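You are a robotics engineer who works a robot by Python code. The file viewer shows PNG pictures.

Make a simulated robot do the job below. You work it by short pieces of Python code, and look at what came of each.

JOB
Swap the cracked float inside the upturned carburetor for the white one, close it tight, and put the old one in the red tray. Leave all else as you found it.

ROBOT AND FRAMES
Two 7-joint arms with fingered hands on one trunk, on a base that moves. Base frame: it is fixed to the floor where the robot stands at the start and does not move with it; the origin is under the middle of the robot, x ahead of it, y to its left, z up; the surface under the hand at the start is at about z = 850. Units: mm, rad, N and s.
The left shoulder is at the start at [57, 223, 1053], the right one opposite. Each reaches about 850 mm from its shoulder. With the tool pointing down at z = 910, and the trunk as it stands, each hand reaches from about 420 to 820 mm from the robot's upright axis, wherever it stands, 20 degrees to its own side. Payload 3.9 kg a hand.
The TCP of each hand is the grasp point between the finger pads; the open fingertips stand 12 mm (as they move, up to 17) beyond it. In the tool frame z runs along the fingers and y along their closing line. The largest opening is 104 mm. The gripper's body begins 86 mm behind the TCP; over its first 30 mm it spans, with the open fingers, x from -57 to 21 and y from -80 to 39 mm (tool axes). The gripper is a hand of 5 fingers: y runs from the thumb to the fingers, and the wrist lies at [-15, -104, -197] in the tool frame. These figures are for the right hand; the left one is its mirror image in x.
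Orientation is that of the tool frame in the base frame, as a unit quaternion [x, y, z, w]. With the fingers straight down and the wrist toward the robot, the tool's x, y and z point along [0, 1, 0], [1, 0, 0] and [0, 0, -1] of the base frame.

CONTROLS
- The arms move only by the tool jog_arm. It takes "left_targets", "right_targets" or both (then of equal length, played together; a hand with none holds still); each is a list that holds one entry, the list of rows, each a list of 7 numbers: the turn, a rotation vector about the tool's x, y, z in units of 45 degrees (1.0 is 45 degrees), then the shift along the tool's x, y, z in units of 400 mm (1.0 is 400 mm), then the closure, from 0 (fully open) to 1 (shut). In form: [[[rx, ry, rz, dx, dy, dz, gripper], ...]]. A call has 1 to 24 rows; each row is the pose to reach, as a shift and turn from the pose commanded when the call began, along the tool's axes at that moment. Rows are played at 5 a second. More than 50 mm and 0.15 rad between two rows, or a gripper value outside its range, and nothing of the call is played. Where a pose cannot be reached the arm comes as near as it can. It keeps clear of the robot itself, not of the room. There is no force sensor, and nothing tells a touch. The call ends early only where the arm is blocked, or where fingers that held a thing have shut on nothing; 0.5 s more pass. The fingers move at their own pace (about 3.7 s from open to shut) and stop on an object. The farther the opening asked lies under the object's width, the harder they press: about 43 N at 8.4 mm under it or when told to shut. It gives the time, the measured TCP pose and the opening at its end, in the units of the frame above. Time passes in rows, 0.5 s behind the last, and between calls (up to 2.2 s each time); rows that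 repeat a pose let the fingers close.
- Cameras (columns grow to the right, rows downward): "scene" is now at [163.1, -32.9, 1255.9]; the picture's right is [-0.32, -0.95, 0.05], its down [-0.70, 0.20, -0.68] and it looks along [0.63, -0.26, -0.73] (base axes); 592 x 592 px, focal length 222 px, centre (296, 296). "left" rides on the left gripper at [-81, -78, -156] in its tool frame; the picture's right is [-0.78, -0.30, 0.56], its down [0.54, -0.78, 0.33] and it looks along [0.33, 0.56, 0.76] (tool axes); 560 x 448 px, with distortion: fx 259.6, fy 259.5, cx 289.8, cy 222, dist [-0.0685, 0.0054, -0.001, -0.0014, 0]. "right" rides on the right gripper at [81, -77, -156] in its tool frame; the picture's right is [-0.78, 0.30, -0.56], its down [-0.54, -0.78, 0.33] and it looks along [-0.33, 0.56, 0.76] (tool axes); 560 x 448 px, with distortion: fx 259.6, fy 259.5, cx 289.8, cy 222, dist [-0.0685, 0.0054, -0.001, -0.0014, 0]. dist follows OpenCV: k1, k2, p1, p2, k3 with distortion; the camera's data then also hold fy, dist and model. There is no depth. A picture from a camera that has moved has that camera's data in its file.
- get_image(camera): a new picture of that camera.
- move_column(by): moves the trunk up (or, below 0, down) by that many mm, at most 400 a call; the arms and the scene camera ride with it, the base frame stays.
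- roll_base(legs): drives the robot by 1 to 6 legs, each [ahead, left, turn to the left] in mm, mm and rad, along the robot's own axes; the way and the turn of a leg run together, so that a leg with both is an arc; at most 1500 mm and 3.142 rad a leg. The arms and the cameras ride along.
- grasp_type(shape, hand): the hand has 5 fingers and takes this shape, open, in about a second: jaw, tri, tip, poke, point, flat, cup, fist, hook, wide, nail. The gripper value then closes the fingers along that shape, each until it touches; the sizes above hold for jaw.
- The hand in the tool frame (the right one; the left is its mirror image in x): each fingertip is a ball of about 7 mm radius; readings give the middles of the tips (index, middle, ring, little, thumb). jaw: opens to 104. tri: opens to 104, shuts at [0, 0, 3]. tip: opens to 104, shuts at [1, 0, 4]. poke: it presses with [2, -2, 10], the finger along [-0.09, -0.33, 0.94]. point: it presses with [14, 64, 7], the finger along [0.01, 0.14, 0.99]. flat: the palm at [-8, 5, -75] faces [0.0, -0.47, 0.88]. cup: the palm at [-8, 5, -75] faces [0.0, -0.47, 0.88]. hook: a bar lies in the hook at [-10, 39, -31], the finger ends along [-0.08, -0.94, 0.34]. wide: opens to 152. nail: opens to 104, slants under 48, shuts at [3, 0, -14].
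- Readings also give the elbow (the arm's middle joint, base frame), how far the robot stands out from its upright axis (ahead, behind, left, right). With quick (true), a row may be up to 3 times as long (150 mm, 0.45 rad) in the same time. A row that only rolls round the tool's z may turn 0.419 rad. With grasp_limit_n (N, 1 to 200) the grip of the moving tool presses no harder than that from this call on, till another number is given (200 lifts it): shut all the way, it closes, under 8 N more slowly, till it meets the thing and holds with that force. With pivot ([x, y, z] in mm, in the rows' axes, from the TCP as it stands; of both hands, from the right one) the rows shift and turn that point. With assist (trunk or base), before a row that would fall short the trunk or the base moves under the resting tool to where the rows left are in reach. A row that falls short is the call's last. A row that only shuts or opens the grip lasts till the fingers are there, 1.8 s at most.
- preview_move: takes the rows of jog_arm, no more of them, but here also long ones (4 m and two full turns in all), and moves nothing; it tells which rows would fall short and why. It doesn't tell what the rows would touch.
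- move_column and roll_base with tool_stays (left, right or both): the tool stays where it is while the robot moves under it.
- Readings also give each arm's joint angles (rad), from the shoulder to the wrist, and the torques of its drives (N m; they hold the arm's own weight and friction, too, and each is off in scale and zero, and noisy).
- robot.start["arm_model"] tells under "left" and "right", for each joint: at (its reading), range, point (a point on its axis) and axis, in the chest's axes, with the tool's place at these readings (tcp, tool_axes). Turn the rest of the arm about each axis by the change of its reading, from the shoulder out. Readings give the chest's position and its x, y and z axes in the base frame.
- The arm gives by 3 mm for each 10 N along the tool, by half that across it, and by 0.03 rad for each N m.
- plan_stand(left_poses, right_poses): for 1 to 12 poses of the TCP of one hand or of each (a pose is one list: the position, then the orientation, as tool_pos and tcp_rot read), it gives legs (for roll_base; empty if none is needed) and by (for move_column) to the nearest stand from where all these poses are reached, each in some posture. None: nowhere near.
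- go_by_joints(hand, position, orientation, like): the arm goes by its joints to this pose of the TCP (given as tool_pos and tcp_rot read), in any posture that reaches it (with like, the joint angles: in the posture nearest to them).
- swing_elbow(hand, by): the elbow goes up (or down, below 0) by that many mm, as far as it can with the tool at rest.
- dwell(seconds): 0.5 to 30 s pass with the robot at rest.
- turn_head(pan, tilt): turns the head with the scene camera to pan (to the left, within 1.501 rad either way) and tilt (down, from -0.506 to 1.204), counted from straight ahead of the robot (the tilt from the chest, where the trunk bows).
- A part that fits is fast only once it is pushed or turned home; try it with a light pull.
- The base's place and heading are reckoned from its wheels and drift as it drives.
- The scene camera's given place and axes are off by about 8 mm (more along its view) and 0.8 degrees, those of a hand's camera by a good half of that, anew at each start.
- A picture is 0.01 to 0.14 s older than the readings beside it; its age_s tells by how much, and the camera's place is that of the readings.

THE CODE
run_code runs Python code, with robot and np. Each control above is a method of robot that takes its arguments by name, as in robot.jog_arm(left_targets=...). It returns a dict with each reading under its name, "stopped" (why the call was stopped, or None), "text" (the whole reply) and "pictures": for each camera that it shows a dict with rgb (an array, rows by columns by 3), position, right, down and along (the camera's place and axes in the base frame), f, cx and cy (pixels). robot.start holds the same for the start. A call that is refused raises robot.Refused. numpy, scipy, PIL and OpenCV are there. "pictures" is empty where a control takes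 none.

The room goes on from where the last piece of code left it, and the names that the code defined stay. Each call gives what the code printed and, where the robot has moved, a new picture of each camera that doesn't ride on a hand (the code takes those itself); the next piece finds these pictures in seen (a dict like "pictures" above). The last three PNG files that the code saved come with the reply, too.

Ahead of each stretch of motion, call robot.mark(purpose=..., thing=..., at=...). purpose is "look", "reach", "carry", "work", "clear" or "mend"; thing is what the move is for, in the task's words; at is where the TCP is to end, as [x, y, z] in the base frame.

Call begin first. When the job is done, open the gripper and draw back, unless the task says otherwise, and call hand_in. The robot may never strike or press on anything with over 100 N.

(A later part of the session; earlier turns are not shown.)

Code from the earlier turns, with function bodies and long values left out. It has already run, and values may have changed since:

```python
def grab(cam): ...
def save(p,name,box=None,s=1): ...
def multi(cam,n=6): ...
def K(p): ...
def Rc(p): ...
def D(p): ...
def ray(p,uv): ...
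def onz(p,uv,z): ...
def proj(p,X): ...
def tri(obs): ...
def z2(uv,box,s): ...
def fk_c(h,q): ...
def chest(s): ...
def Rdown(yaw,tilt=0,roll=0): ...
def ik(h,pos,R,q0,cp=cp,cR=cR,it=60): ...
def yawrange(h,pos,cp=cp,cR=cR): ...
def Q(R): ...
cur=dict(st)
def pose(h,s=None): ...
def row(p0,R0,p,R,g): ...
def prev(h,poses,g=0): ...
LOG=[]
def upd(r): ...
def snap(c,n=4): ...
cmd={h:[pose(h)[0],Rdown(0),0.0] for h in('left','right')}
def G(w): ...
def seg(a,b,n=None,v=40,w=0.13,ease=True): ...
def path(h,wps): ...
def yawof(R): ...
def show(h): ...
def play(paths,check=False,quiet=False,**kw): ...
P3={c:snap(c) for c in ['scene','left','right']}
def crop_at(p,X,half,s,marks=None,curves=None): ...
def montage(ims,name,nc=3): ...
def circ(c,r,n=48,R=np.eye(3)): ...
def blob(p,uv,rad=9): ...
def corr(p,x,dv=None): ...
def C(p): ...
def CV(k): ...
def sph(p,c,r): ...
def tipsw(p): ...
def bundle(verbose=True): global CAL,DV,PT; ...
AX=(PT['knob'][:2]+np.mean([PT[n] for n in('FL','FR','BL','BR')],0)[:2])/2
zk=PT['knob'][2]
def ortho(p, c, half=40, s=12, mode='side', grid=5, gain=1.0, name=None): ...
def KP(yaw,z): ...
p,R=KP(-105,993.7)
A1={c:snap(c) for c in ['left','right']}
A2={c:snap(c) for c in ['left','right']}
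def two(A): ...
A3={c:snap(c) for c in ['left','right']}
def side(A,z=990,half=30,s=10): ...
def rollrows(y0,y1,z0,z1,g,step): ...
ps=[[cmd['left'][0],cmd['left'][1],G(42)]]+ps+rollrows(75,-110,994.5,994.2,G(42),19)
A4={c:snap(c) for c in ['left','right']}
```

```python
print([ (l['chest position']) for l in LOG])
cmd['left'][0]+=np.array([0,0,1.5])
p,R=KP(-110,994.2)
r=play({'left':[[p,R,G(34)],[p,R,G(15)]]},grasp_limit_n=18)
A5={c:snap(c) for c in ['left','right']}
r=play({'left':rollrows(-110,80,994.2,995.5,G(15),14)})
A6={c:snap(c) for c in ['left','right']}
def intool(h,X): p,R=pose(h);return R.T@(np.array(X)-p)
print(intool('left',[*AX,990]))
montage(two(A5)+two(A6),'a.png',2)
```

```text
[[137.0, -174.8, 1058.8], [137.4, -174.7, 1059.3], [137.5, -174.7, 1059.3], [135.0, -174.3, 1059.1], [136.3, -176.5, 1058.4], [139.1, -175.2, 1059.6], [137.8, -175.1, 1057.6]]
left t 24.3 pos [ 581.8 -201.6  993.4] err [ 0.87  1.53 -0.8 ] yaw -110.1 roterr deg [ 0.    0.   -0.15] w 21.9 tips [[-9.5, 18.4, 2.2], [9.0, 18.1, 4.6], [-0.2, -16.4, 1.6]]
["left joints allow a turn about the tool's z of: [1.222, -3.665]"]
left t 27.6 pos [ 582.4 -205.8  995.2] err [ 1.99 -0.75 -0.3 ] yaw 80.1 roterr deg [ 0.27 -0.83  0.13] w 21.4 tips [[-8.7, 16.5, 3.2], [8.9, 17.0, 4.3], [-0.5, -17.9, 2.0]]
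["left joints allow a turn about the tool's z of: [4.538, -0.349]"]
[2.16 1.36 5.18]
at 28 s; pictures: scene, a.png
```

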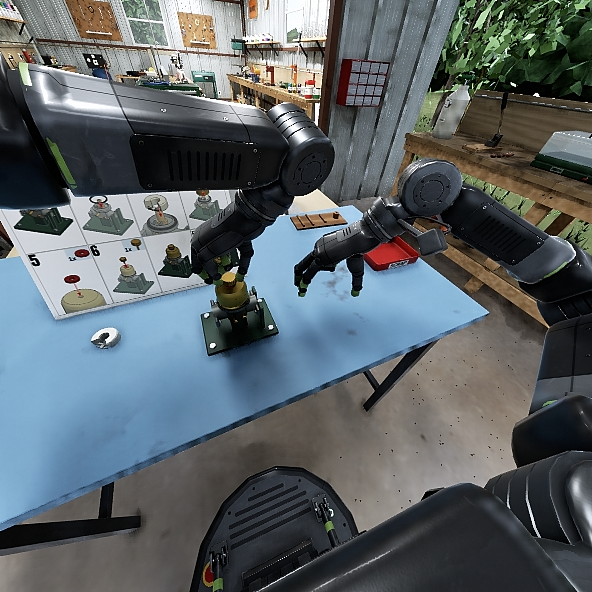

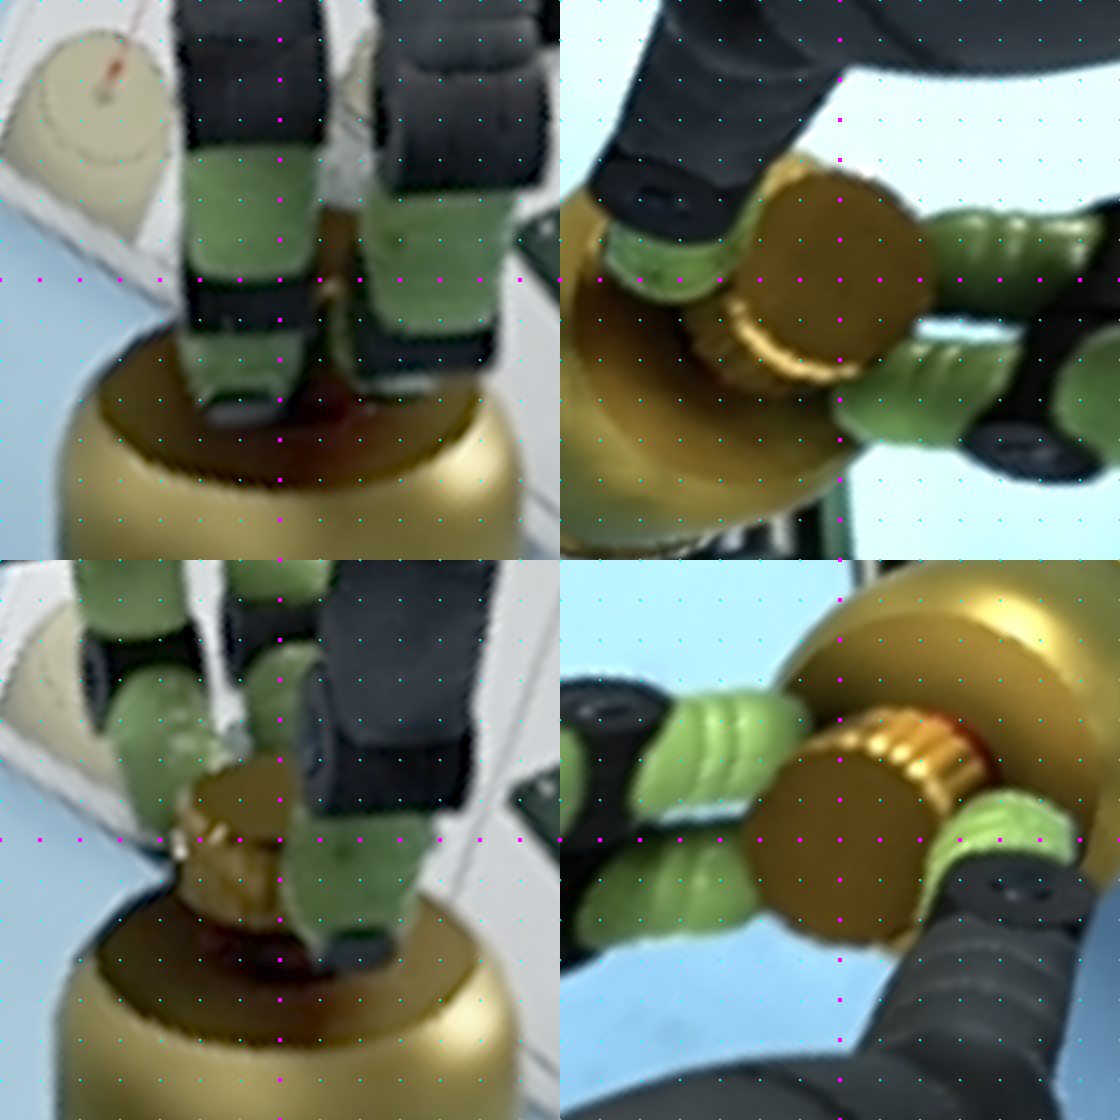

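```python
r=play({'left':[[*KP(80,997),G(15)],[*KP(80,998.5),G(15)]]})
A7={c:snap(c) for c in ['left','right']}
print(cur['left_joint torques'],LOG[-2]['left_joint torques'])
montage([side(P3),side(A6),side(A7)],'a.png',3)
montage([crop_at(a['left'],(295,272),35,8)[0] for a in(A5,A6,A7)],'b.png')
```

```text
left t 28.2 pos [ 580.7 -204.7  996.1] err [ 0.29  0.35 -2.4 ] yaw 80.4 roterr deg [ 0.2  -0.36  0.36] w 20.9 tips [[-8.7, 16.5, 3.2], [9.4, 16.4, 4.4], [0.3, -18.1, 3.1]]
["left joints allow a turn about the tool's z of: [4.538, -0.349]"]
[19.43, 9.99, 5.37, -1.44, -1.46, -3.72, -0.03] [17.16, 8.32, 4.61, -1.05, -1.22, -3.61, -0.03]
at 28 s; pictures: scene, a.png, b.png
```

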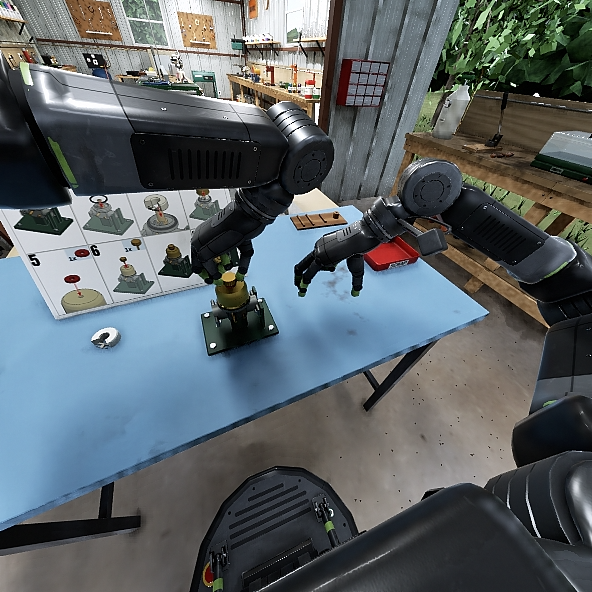

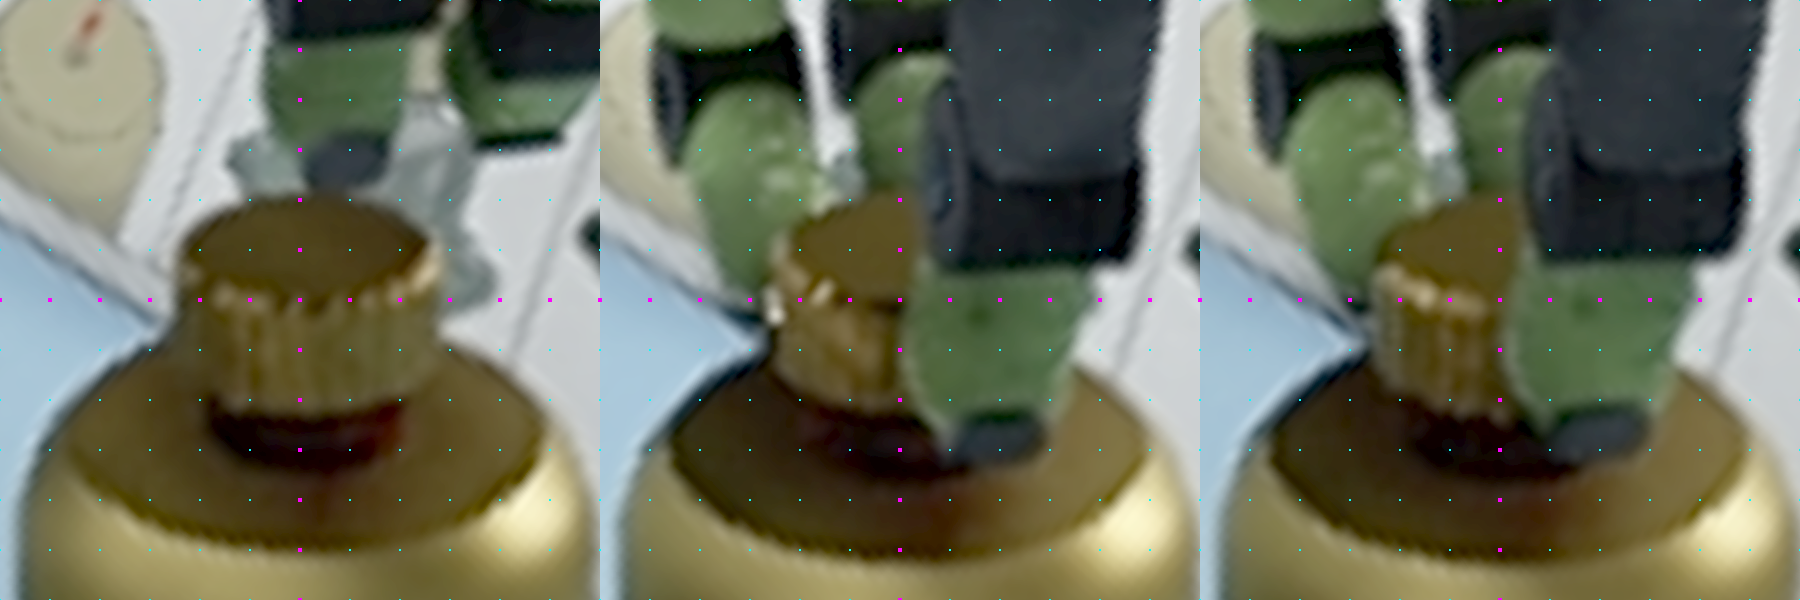

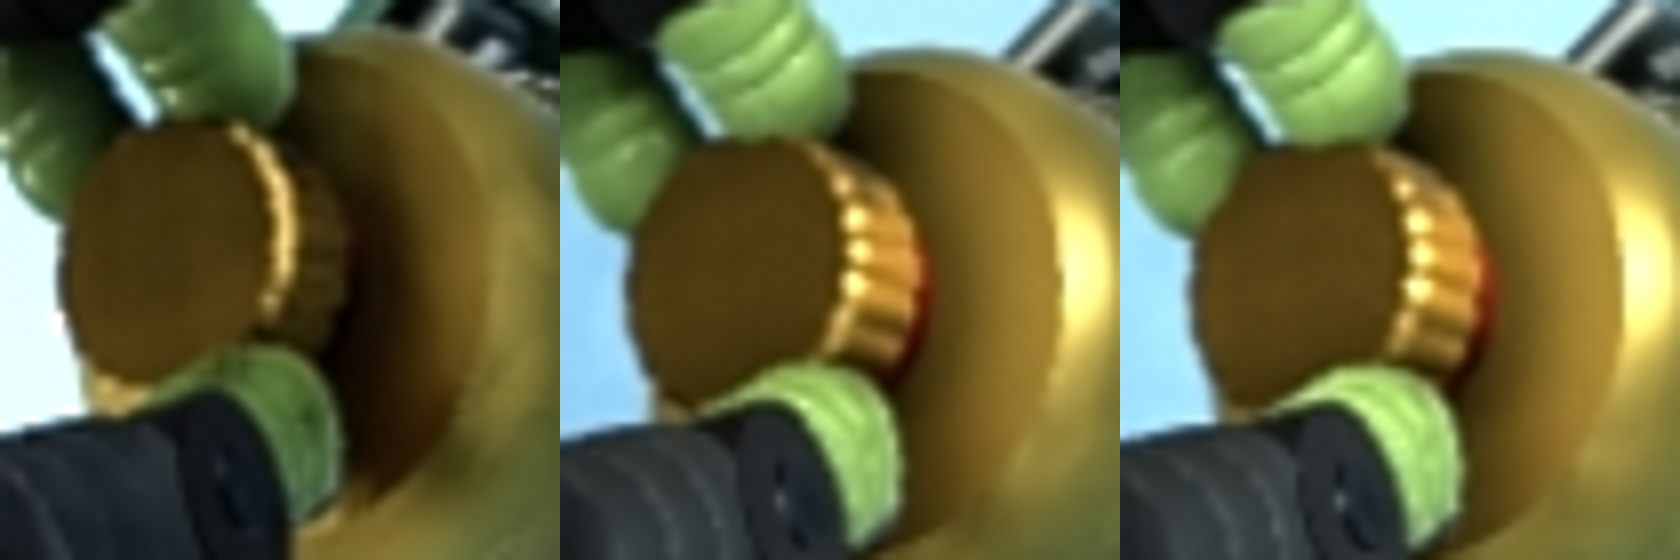

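```python
turned=370
def unscrew(zg,y1=80,lift=3.0):
    global turned
    y0=yawof(cmd['left'][1]);z0=cmd['left'][0][2]
    ps=[[cmd['left'][0],cmd['left'][1],G(41)]]+rollrows(y0,-110,z0-1,zg,G(41),19)
    p,R=KP(-110,zg);ps+=[[p,R,G(33)],[p,R,G(15)]]
    play({'left':ps},grasp_limit_n=18)
    a={c:snap(c) for c in ['left','right']}
    play({'left':rollrows(-110,y1,zg,zg+lift,G(15),16)});turned+=y1+110
    b={c:snap(c) for c in ['left','right']}
    print(turned,intool('left',[*AX,990]),cur['left_joint torques'])
    return a,b
A8,A9=unscrew(995)
montage([side(A7),side(A8),side(A9)],'a.png',3)
montage([crop_at(a['left'],(295,272),35,8)[0] for a in(A7,A8,A9)],'b.png')
```

```text
left t 33.8 pos [ 581.6 -202.9  995.1] err [0.67 0.23 0.1 ] yaw -109.8 roterr deg [-0.04 -0.23  0.19] w 21.6 tips [[-9.1, 15.5, 3.2], [8.5, 17.3, 3.4], [0.3, -17.0, 1.6]]
["left joints allow a turn about the tool's z of: [1.222, -3.665]"]
left t 36.7 pos [ 582.2 -203.8  997.4] err [ 1.79  1.25 -0.6 ] yaw 80.2 roterr deg [-0.03 -0.34  0.24] w 19.0 tips [[-8.8, 14.3, 2.5], [7.9, 16.1, 4.2], [0.4, -17.7, 1.9]]
["left joints allow a turn about the tool's z of: [4.538, -0.349]"]
560 [ 1.59 -0.54  7.39] [16.17, 7.0, 4.33, -0.94, -0.91, -3.06, -0.13]
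at 37 s; pictures: scene, a.png, b.png
```

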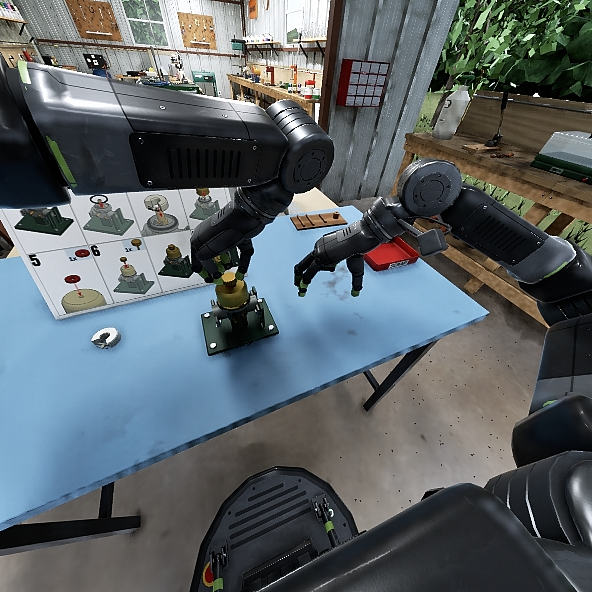

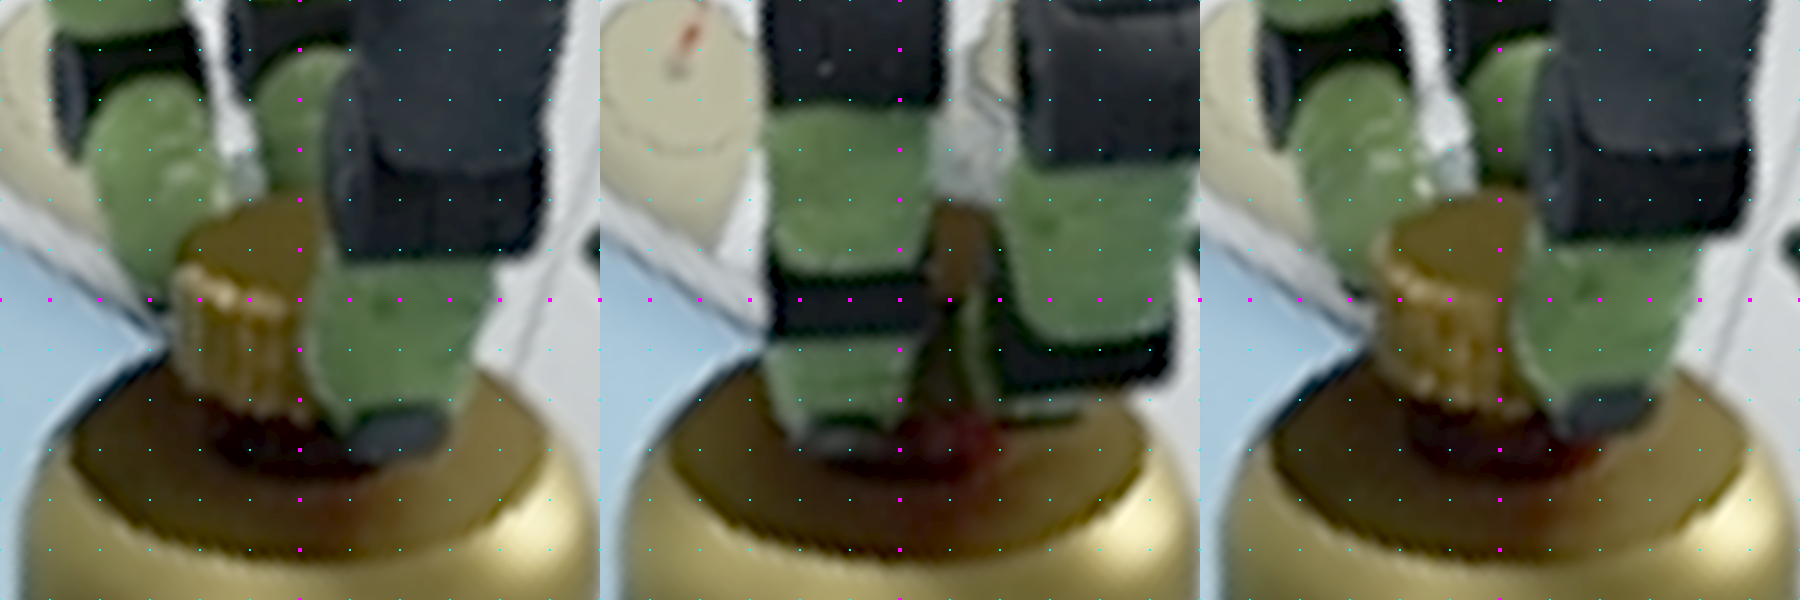

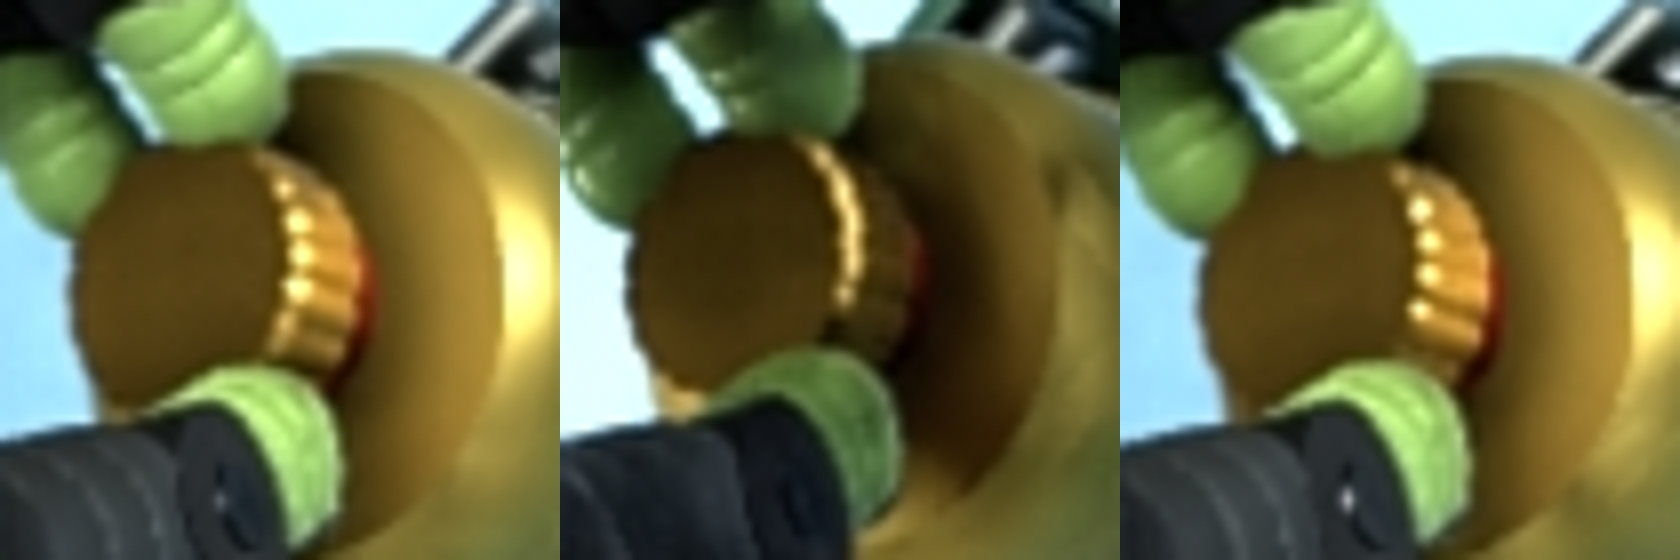

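```python
A10,A11=unscrew(994.6,lift=3.0)
montage([side(A9),side(A10),side(A11)],'a.png',3)
montage([crop_at(a['left'],(295,272),35,8)[0] for a in(A9,A10,A11)],'b.png')
```

```text
left t 41.9 pos [ 581.6 -201.   996.3] err [0.67 2.13 1.7 ] yaw -110.1 roterr deg [-0.3   0.29 -0.15] w 24.4 tips [[-7.8, 18.2, 3.3], [8.1, 19.3, 3.7], [-0.8, -16.3, 2.0]]
["left joints allow a turn about the tool's z of: [1.222, -3.665]"]
left t 44.7 pos [ 581.8 -206.1  997.6] err [ 1.39 -1.05  0.  ] yaw 80.4 roterr deg [ 0.28 -0.72  0.36] w 21.3 tips [[-7.5, 15.4, 2.7], [7.7, 17.2, 2.6], [0.4, -18.5, 2.2]]
["left joints allow a turn about the tool's z of: [4.538, -0.349]"]
750 [1.63 1.75 7.59] [16.69, 7.94, 4.24, -1.22, -1.21, -2.97, -0.04]
at 45 s; pictures: scene, a.png, b.png
```

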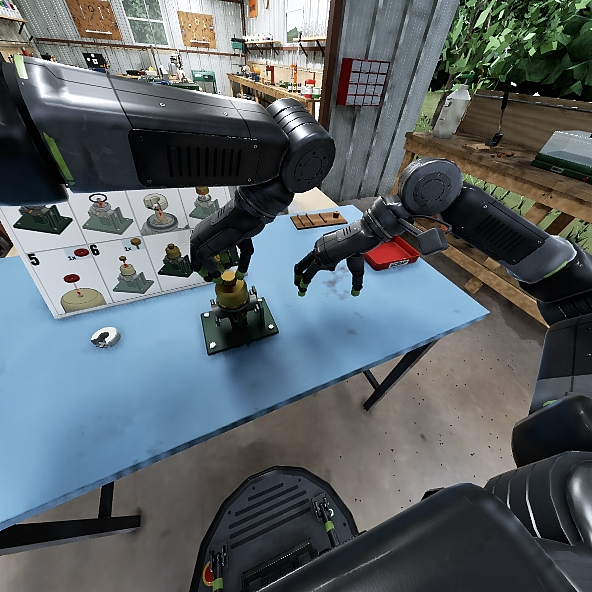

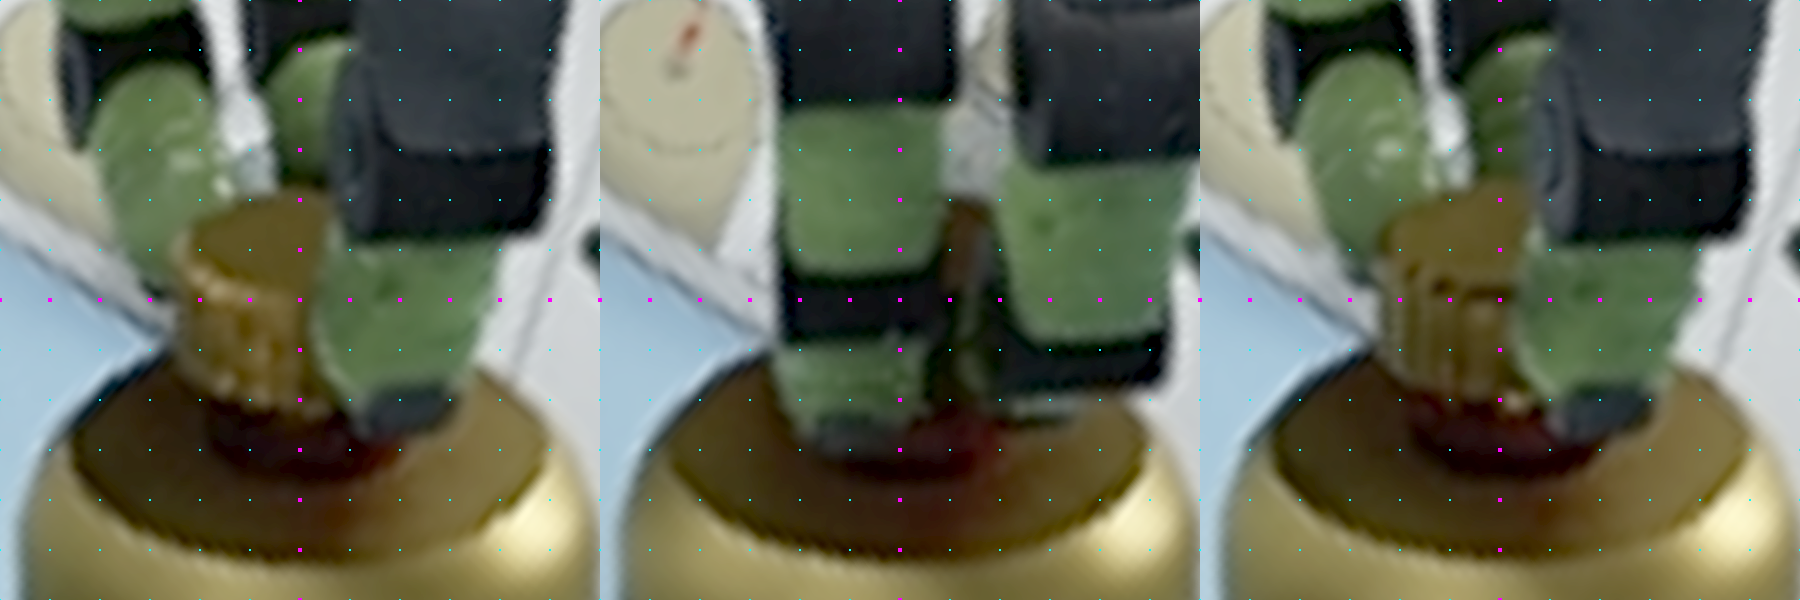

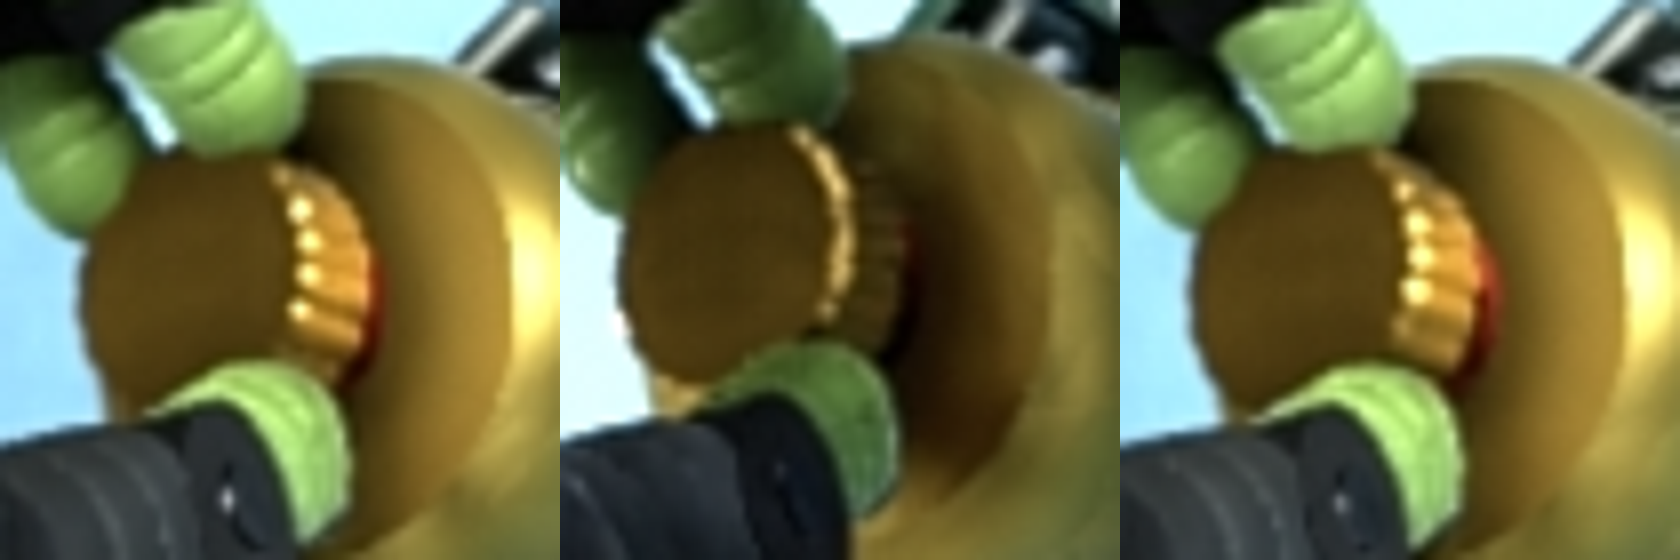

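```python
r=play({'left':[[*KP(80,999.3),G(15)],[*KP(80,1001),G(15)]]})
A12={c:snap(c) for c in ['left','right']}
print(cur['left_joint torques'])
montage([side(A11),side(A12)],'a.png',3)
montage([crop_at(a['left'],(295,272),35,8)[0] for a in(A11,A12)],'b.png')
```

```text
left t 45.7 pos [ 582.  -205.5  998.9] err [ 1.59 -0.45 -2.1 ] yaw 80.4 roterr deg [ 0.18 -0.59  0.36] w 20.0 tips [[-8.8, 15.9, 3.9], [7.7, 17.2, 2.6], [-0.9, -18.0, 3.4]]
["left joints allow a turn about the tool's z of: [4.538, -0.349]"]
[17.27, 9.66, 4.72, -1.93, -1.4, -3.71, -0.04]
at 46 s; pictures: scene, a.png, b.png
```

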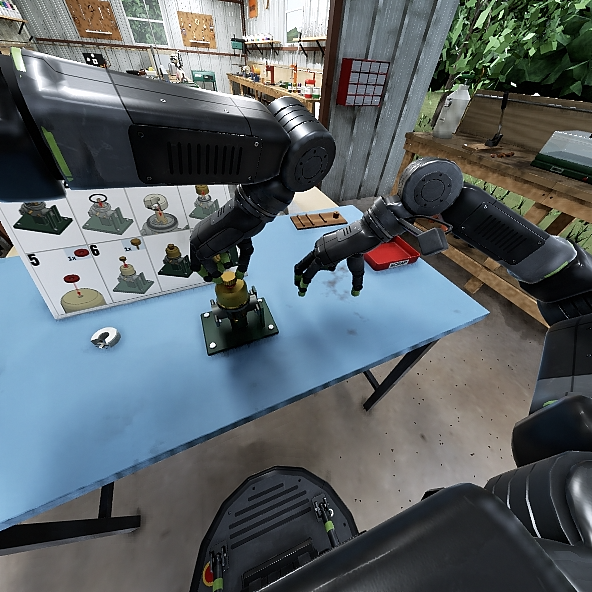

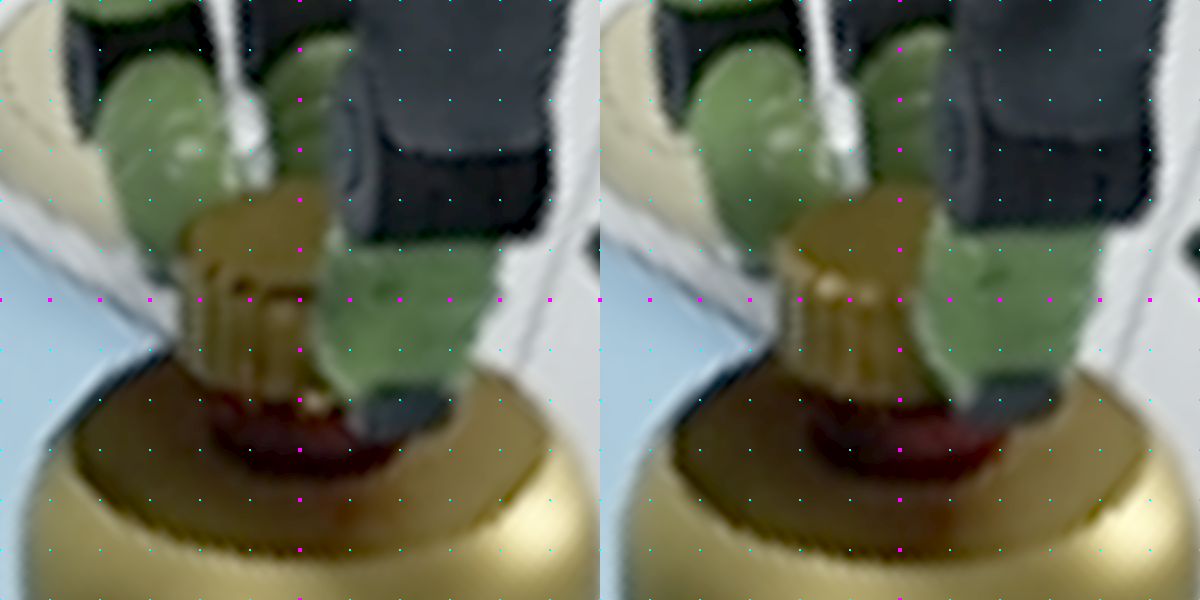

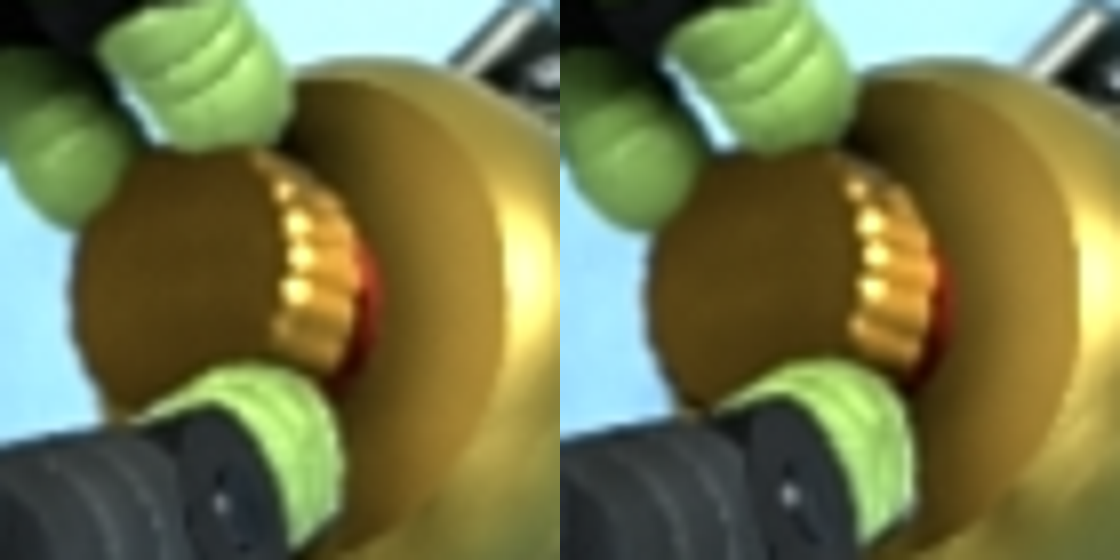

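```python
A13,A14=unscrew(995.0,lift=4.0)
montage([side(A12),side(A13),side(A14)],'a.png',3)
montage([crop_at(a['left'],(295,272),35,8)[0] for a in(A12,A13,A14)],'b.png')
```

```text
left t 51.7 pos [ 582.2 -202.3  996.2] err [1.27 0.83 1.2 ] yaw -109.8 roterr deg [-0.21  0.15  0.19] w 23.8 tips [[-8.1, 18.4, 3.2], [9.1, 17.7, 2.7], [-0.6, -16.2, 1.6]]
["left joints allow a turn about the tool's z of: [1.222, -3.665]"]
left t 54.7 pos [ 581.4 -206.2  997.7] err [ 0.99 -1.15 -1.3 ] yaw 80.1 roterr deg [ 0.18 -0.59  0.13] w 20.6 tips [[-8.4, 16.1, 4.3], [9.6, 17.7, 2.8], [-0.4, -18.3, 2.2]]
["left joints allow a turn about the tool's z of: [4.538, -0.349]"]
940 [1.24 1.93 7.7 ] [15.95, 8.07, 4.18, -0.73, -1.24, -3.38, -0.09]
at 55 s; pictures: scene, a.png, b.png
```

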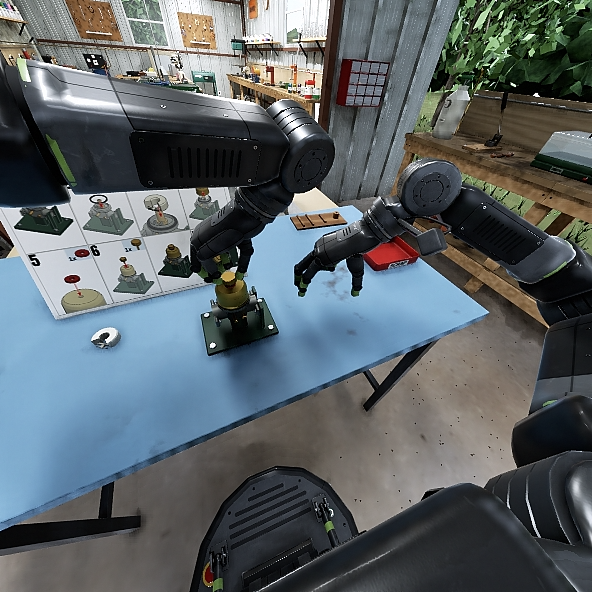

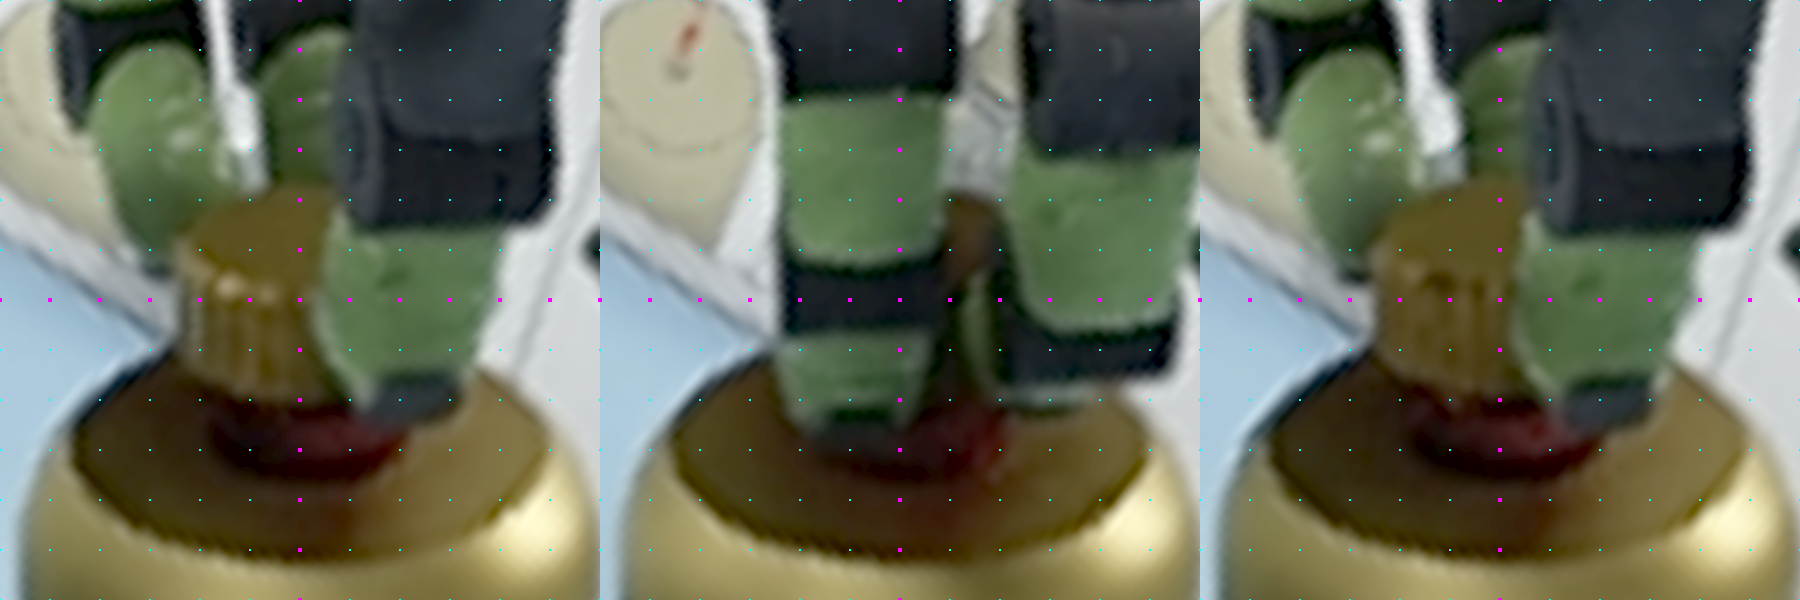

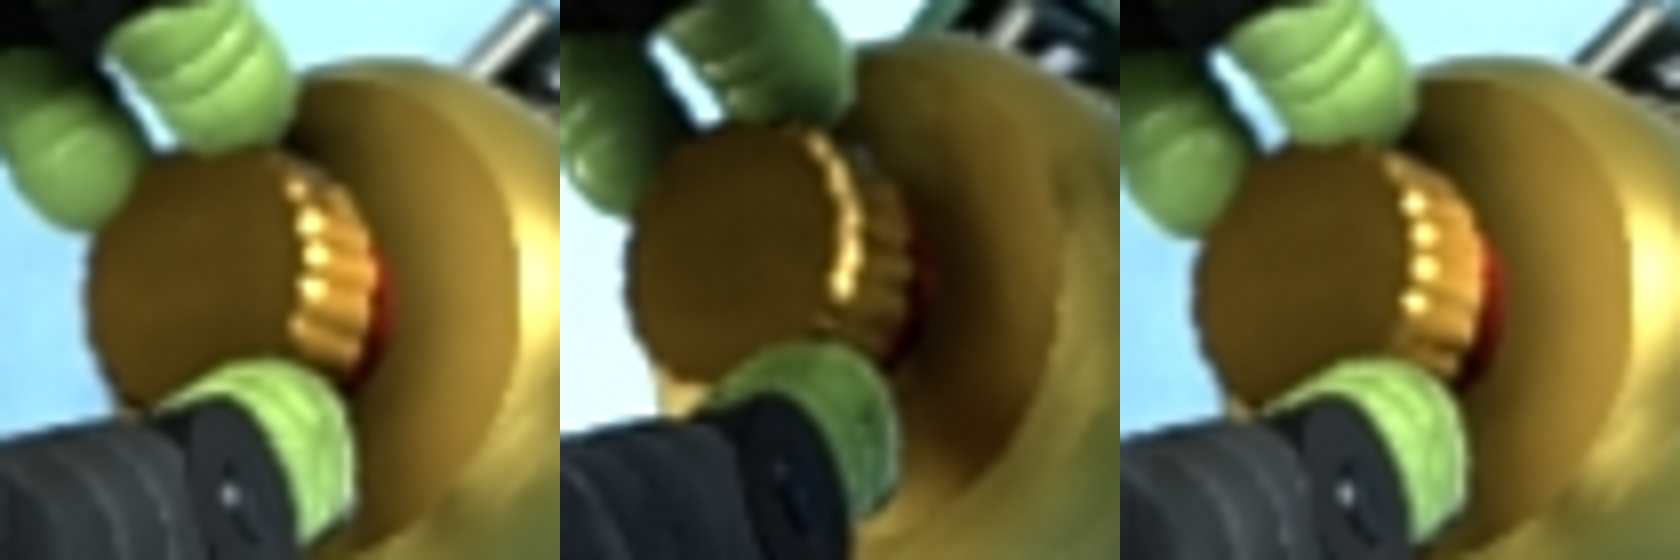

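```python
A15,A16=unscrew(995.5,lift=4.0)
montage([side(A14),side(A15),side(A16)],'a.png',3)
montage([crop_at(a['left'],(295,272),35,8)[0] for a in(A14,A15,A16)],'b.png')
```

```text
left t 59.7 pos [ 581.3 -203.5  996. ] err [ 0.37 -0.37  0.5 ] yaw -110.0 roterr deg [-0.07  0.25 -0.04] w 24.0 tips [[-8.3, 17.7, 3.0], [9.1, 17.8, 3.2], [-0.9, -15.7, 1.9]]
["left joints allow a turn about the tool's z of: [1.222, -3.665]"]
left t 62.5 pos [ 581.8 -206.5  998.2] err [ 1.39 -1.45 -1.3 ] yaw 80.2 roterr deg [ 0.21 -0.25  0.24] w 21.8 tips [[-8.9, 15.4, 3.1], [10.2, 17.0, 2.5], [-0.6, -17.5, 1.6]]
["left joints allow a turn about the tool's z of: [4.538, -0.349]"]
1130 [1.64 2.16 8.2 ] [17.72, 8.52, 4.62, -1.67, -1.3, -3.35, -0.05]
at 63 s; pictures: scene, a.png, b.png
```

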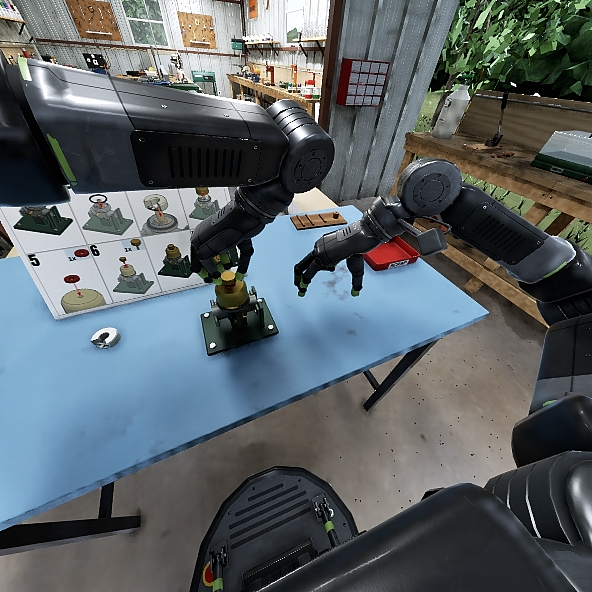

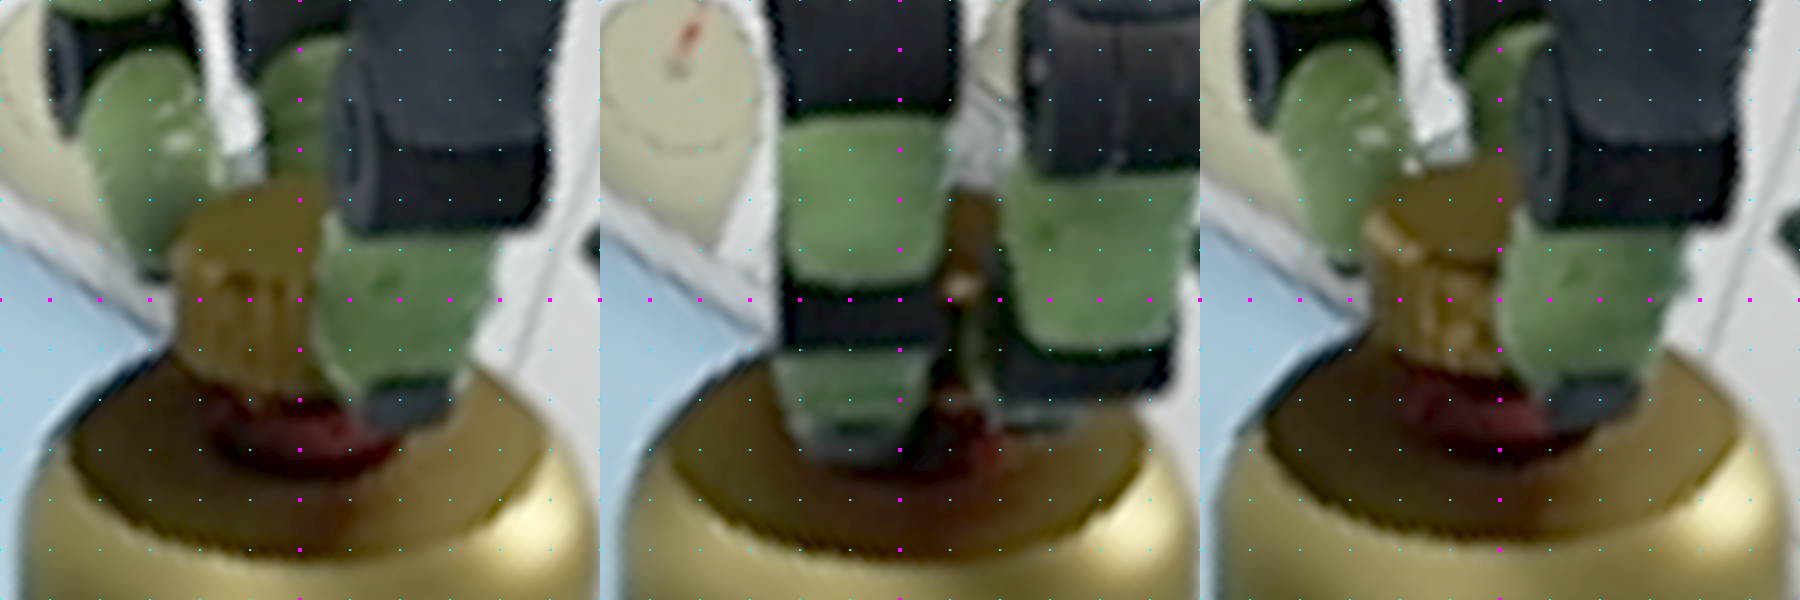

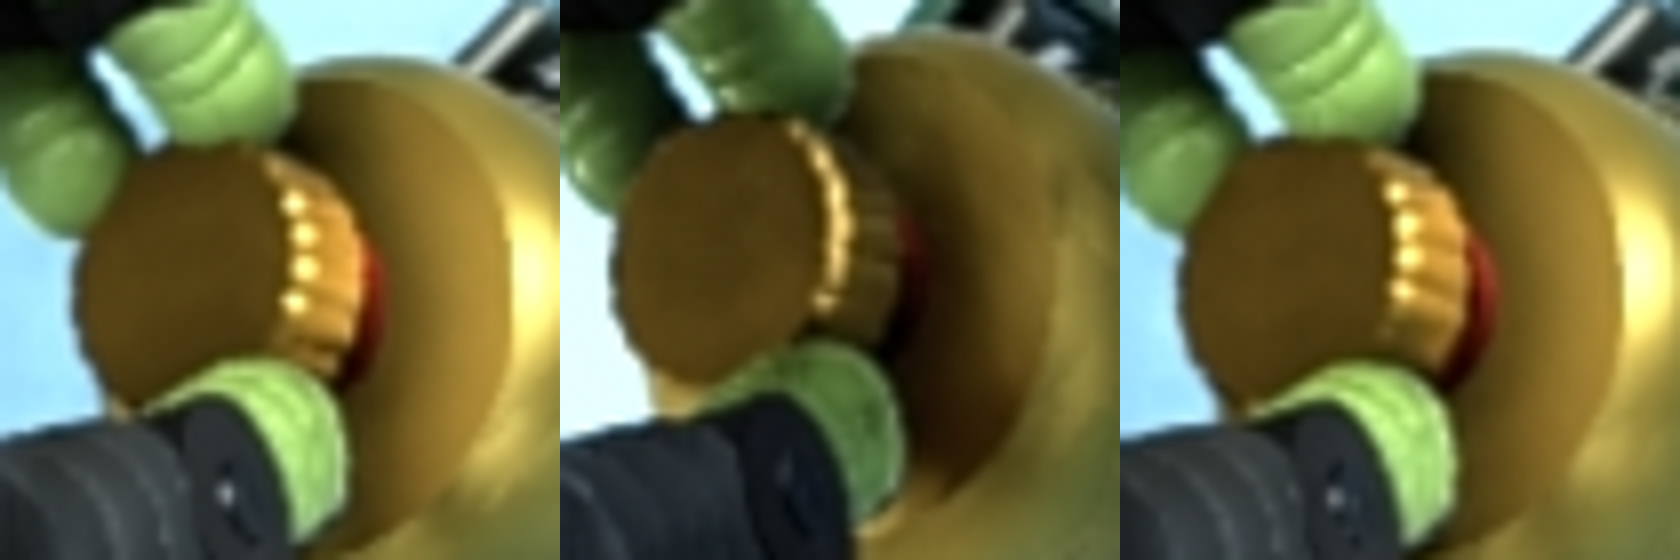

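```python
r=play({'left':[[KP(80,1001)[0]+[0.5,-0.5,0],Rdown(80),G(15)],[KP(80,1002.5)[0]+[0.8,-0.8,0],Rdown(80),G(15)]]})
A17={c:snap(c) for c in ['left','right']}
print(cur['left_joint torques'])
montage([side(A16),side(A17)],'a.png',3)
montage([crop_at(a['left'],(295,272),35,8)[0] for a in(A16,A17)],'b.png')
```

```text
left t 63.2 pos [ 580.8 -206.1  997.8] err [-0.41 -0.25 -4.7 ] yaw 80.2 roterr deg [ 0.22 -0.13  0.24] w 21.9 tips [[-8.9, 15.4, 3.1], [10.2, 17.0, 2.5], [-0.6, -17.5, 1.6]]
["left joints allow a turn about the tool's z of: [4.538, -0.349]"]
[20.24, 9.35, 5.29, -2.44, -1.62, -3.6, 0.03]
at 63 s; pictures: scene, a.png, b.png
```

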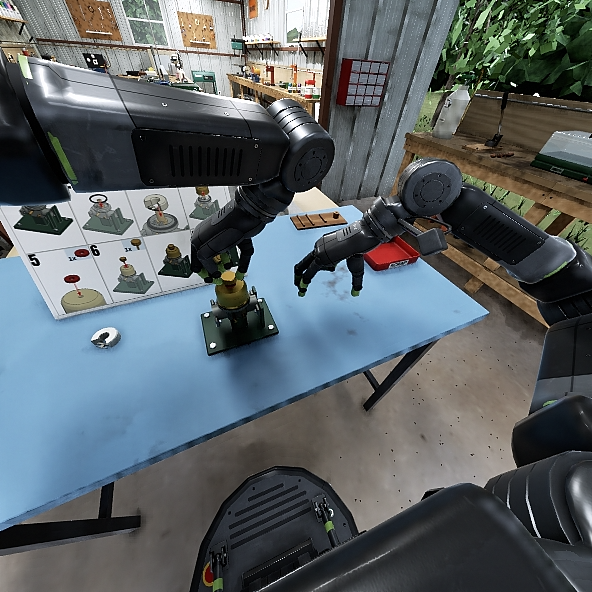

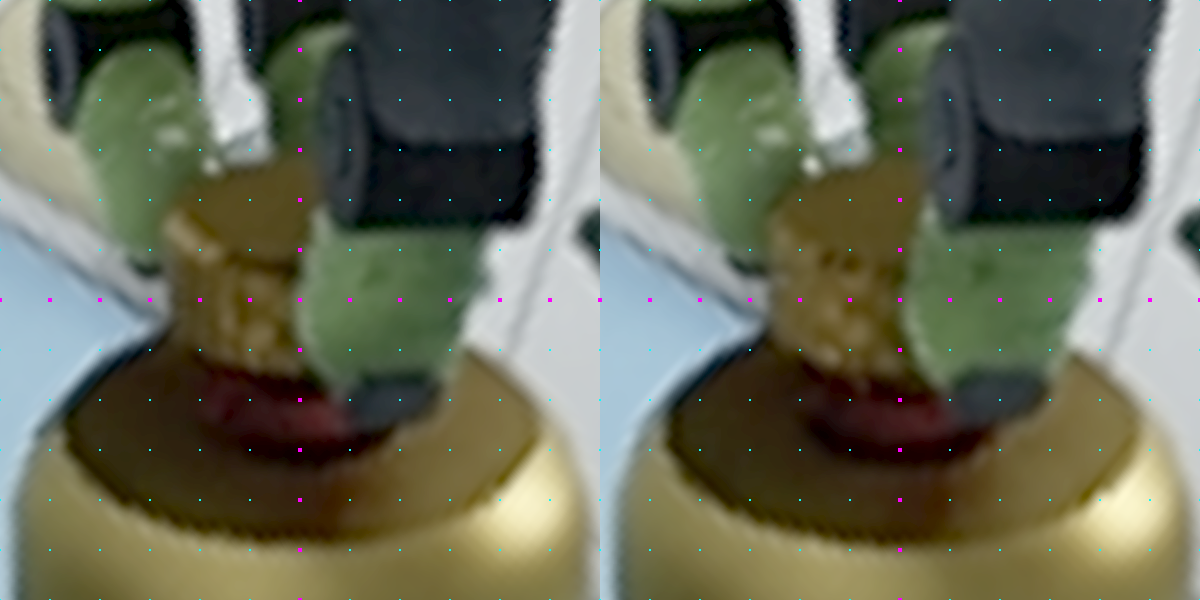

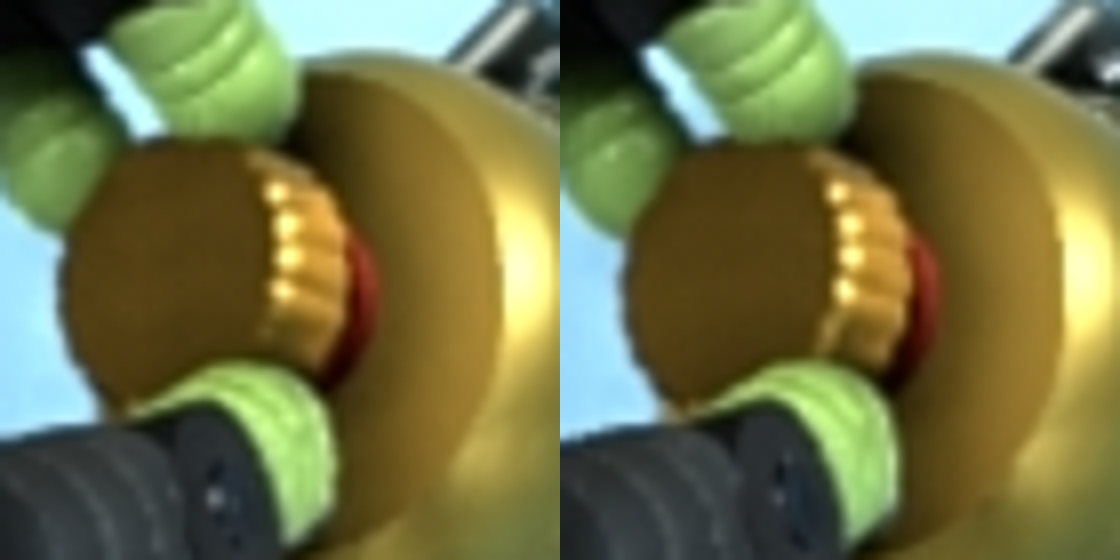

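```python
def unscrew(zg,y1=80):
    global turned
    y0=yawof(cmd['left'][1]);z0=pose('left')[0][2]
    ps=[[KP(y0,z0)[0],cmd['left'][1],G(22)],[KP(y0,z0)[0],cmd['left'][1],G(41)]]+rollrows(y0,-110,z0-1,zg,G(41),19)
    p,R=KP(-110,zg);ps+=[[p,R,G(33)],[p,R,G(15)]]
    play({'left':ps},grasp_limit_n=18)
    a={c:snap(c) for c in ['left','right']}
    ps=rollrows(-110,y1,zg,zg+1.5,G(15),16)
    for i,dz in zip((-3,-2,-1),(1,2.5,4)):ps[i][0]=ps[i][0]+[0,0,dz]
    play({'left':ps});turned+=y1+110
    b={c:snap(c) for c in ['left','right']}
    print(turned,intool('left',[*AX,990]),cur['left_joint torques'])
    return a,b
A18,A19=unscrew(996)
montage([side(A17),side(A18),side(A19)],'a.png',3)
montage([crop_at(a['left'],(295,272),35,8)[0] for a in(A17,A18,A19)],'b.png')
```

```text
left t 68.4 pos [ 583.1 -202.1  996.5] err [2.17 1.03 0.5 ] yaw -109.8 roterr deg [0.13 0.09 0.19] w 21.4 tips [[-8.8, 17.4, 3.5], [9.9, 17.4, 4.5], [-0.4, -15.4, 2.5]]
["left joints allow a turn about the tool's z of: [1.222, -3.665]"]
left t 71.4 pos [ 581.5 -206.   997.3] err [ 1.09 -0.95 -4.2 ] yaw 79.9 roterr deg [ 0.31 -0.37 -0.1 ] w 19.6 tips [[-10.1, 15.7, 3.9], [9.4, 17.8, 3.6], [1.2, -17.8, 1.9]]
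["left joints allow a turn about the tool's z of: [4.538, -0.349]"]
1320 [1.28 1.7  7.3 ] [19.54, 9.1, 5.34, -2.47, -1.62, -3.7, -0.01]
at 71 s; pictures: scene, a.png, b.png
```

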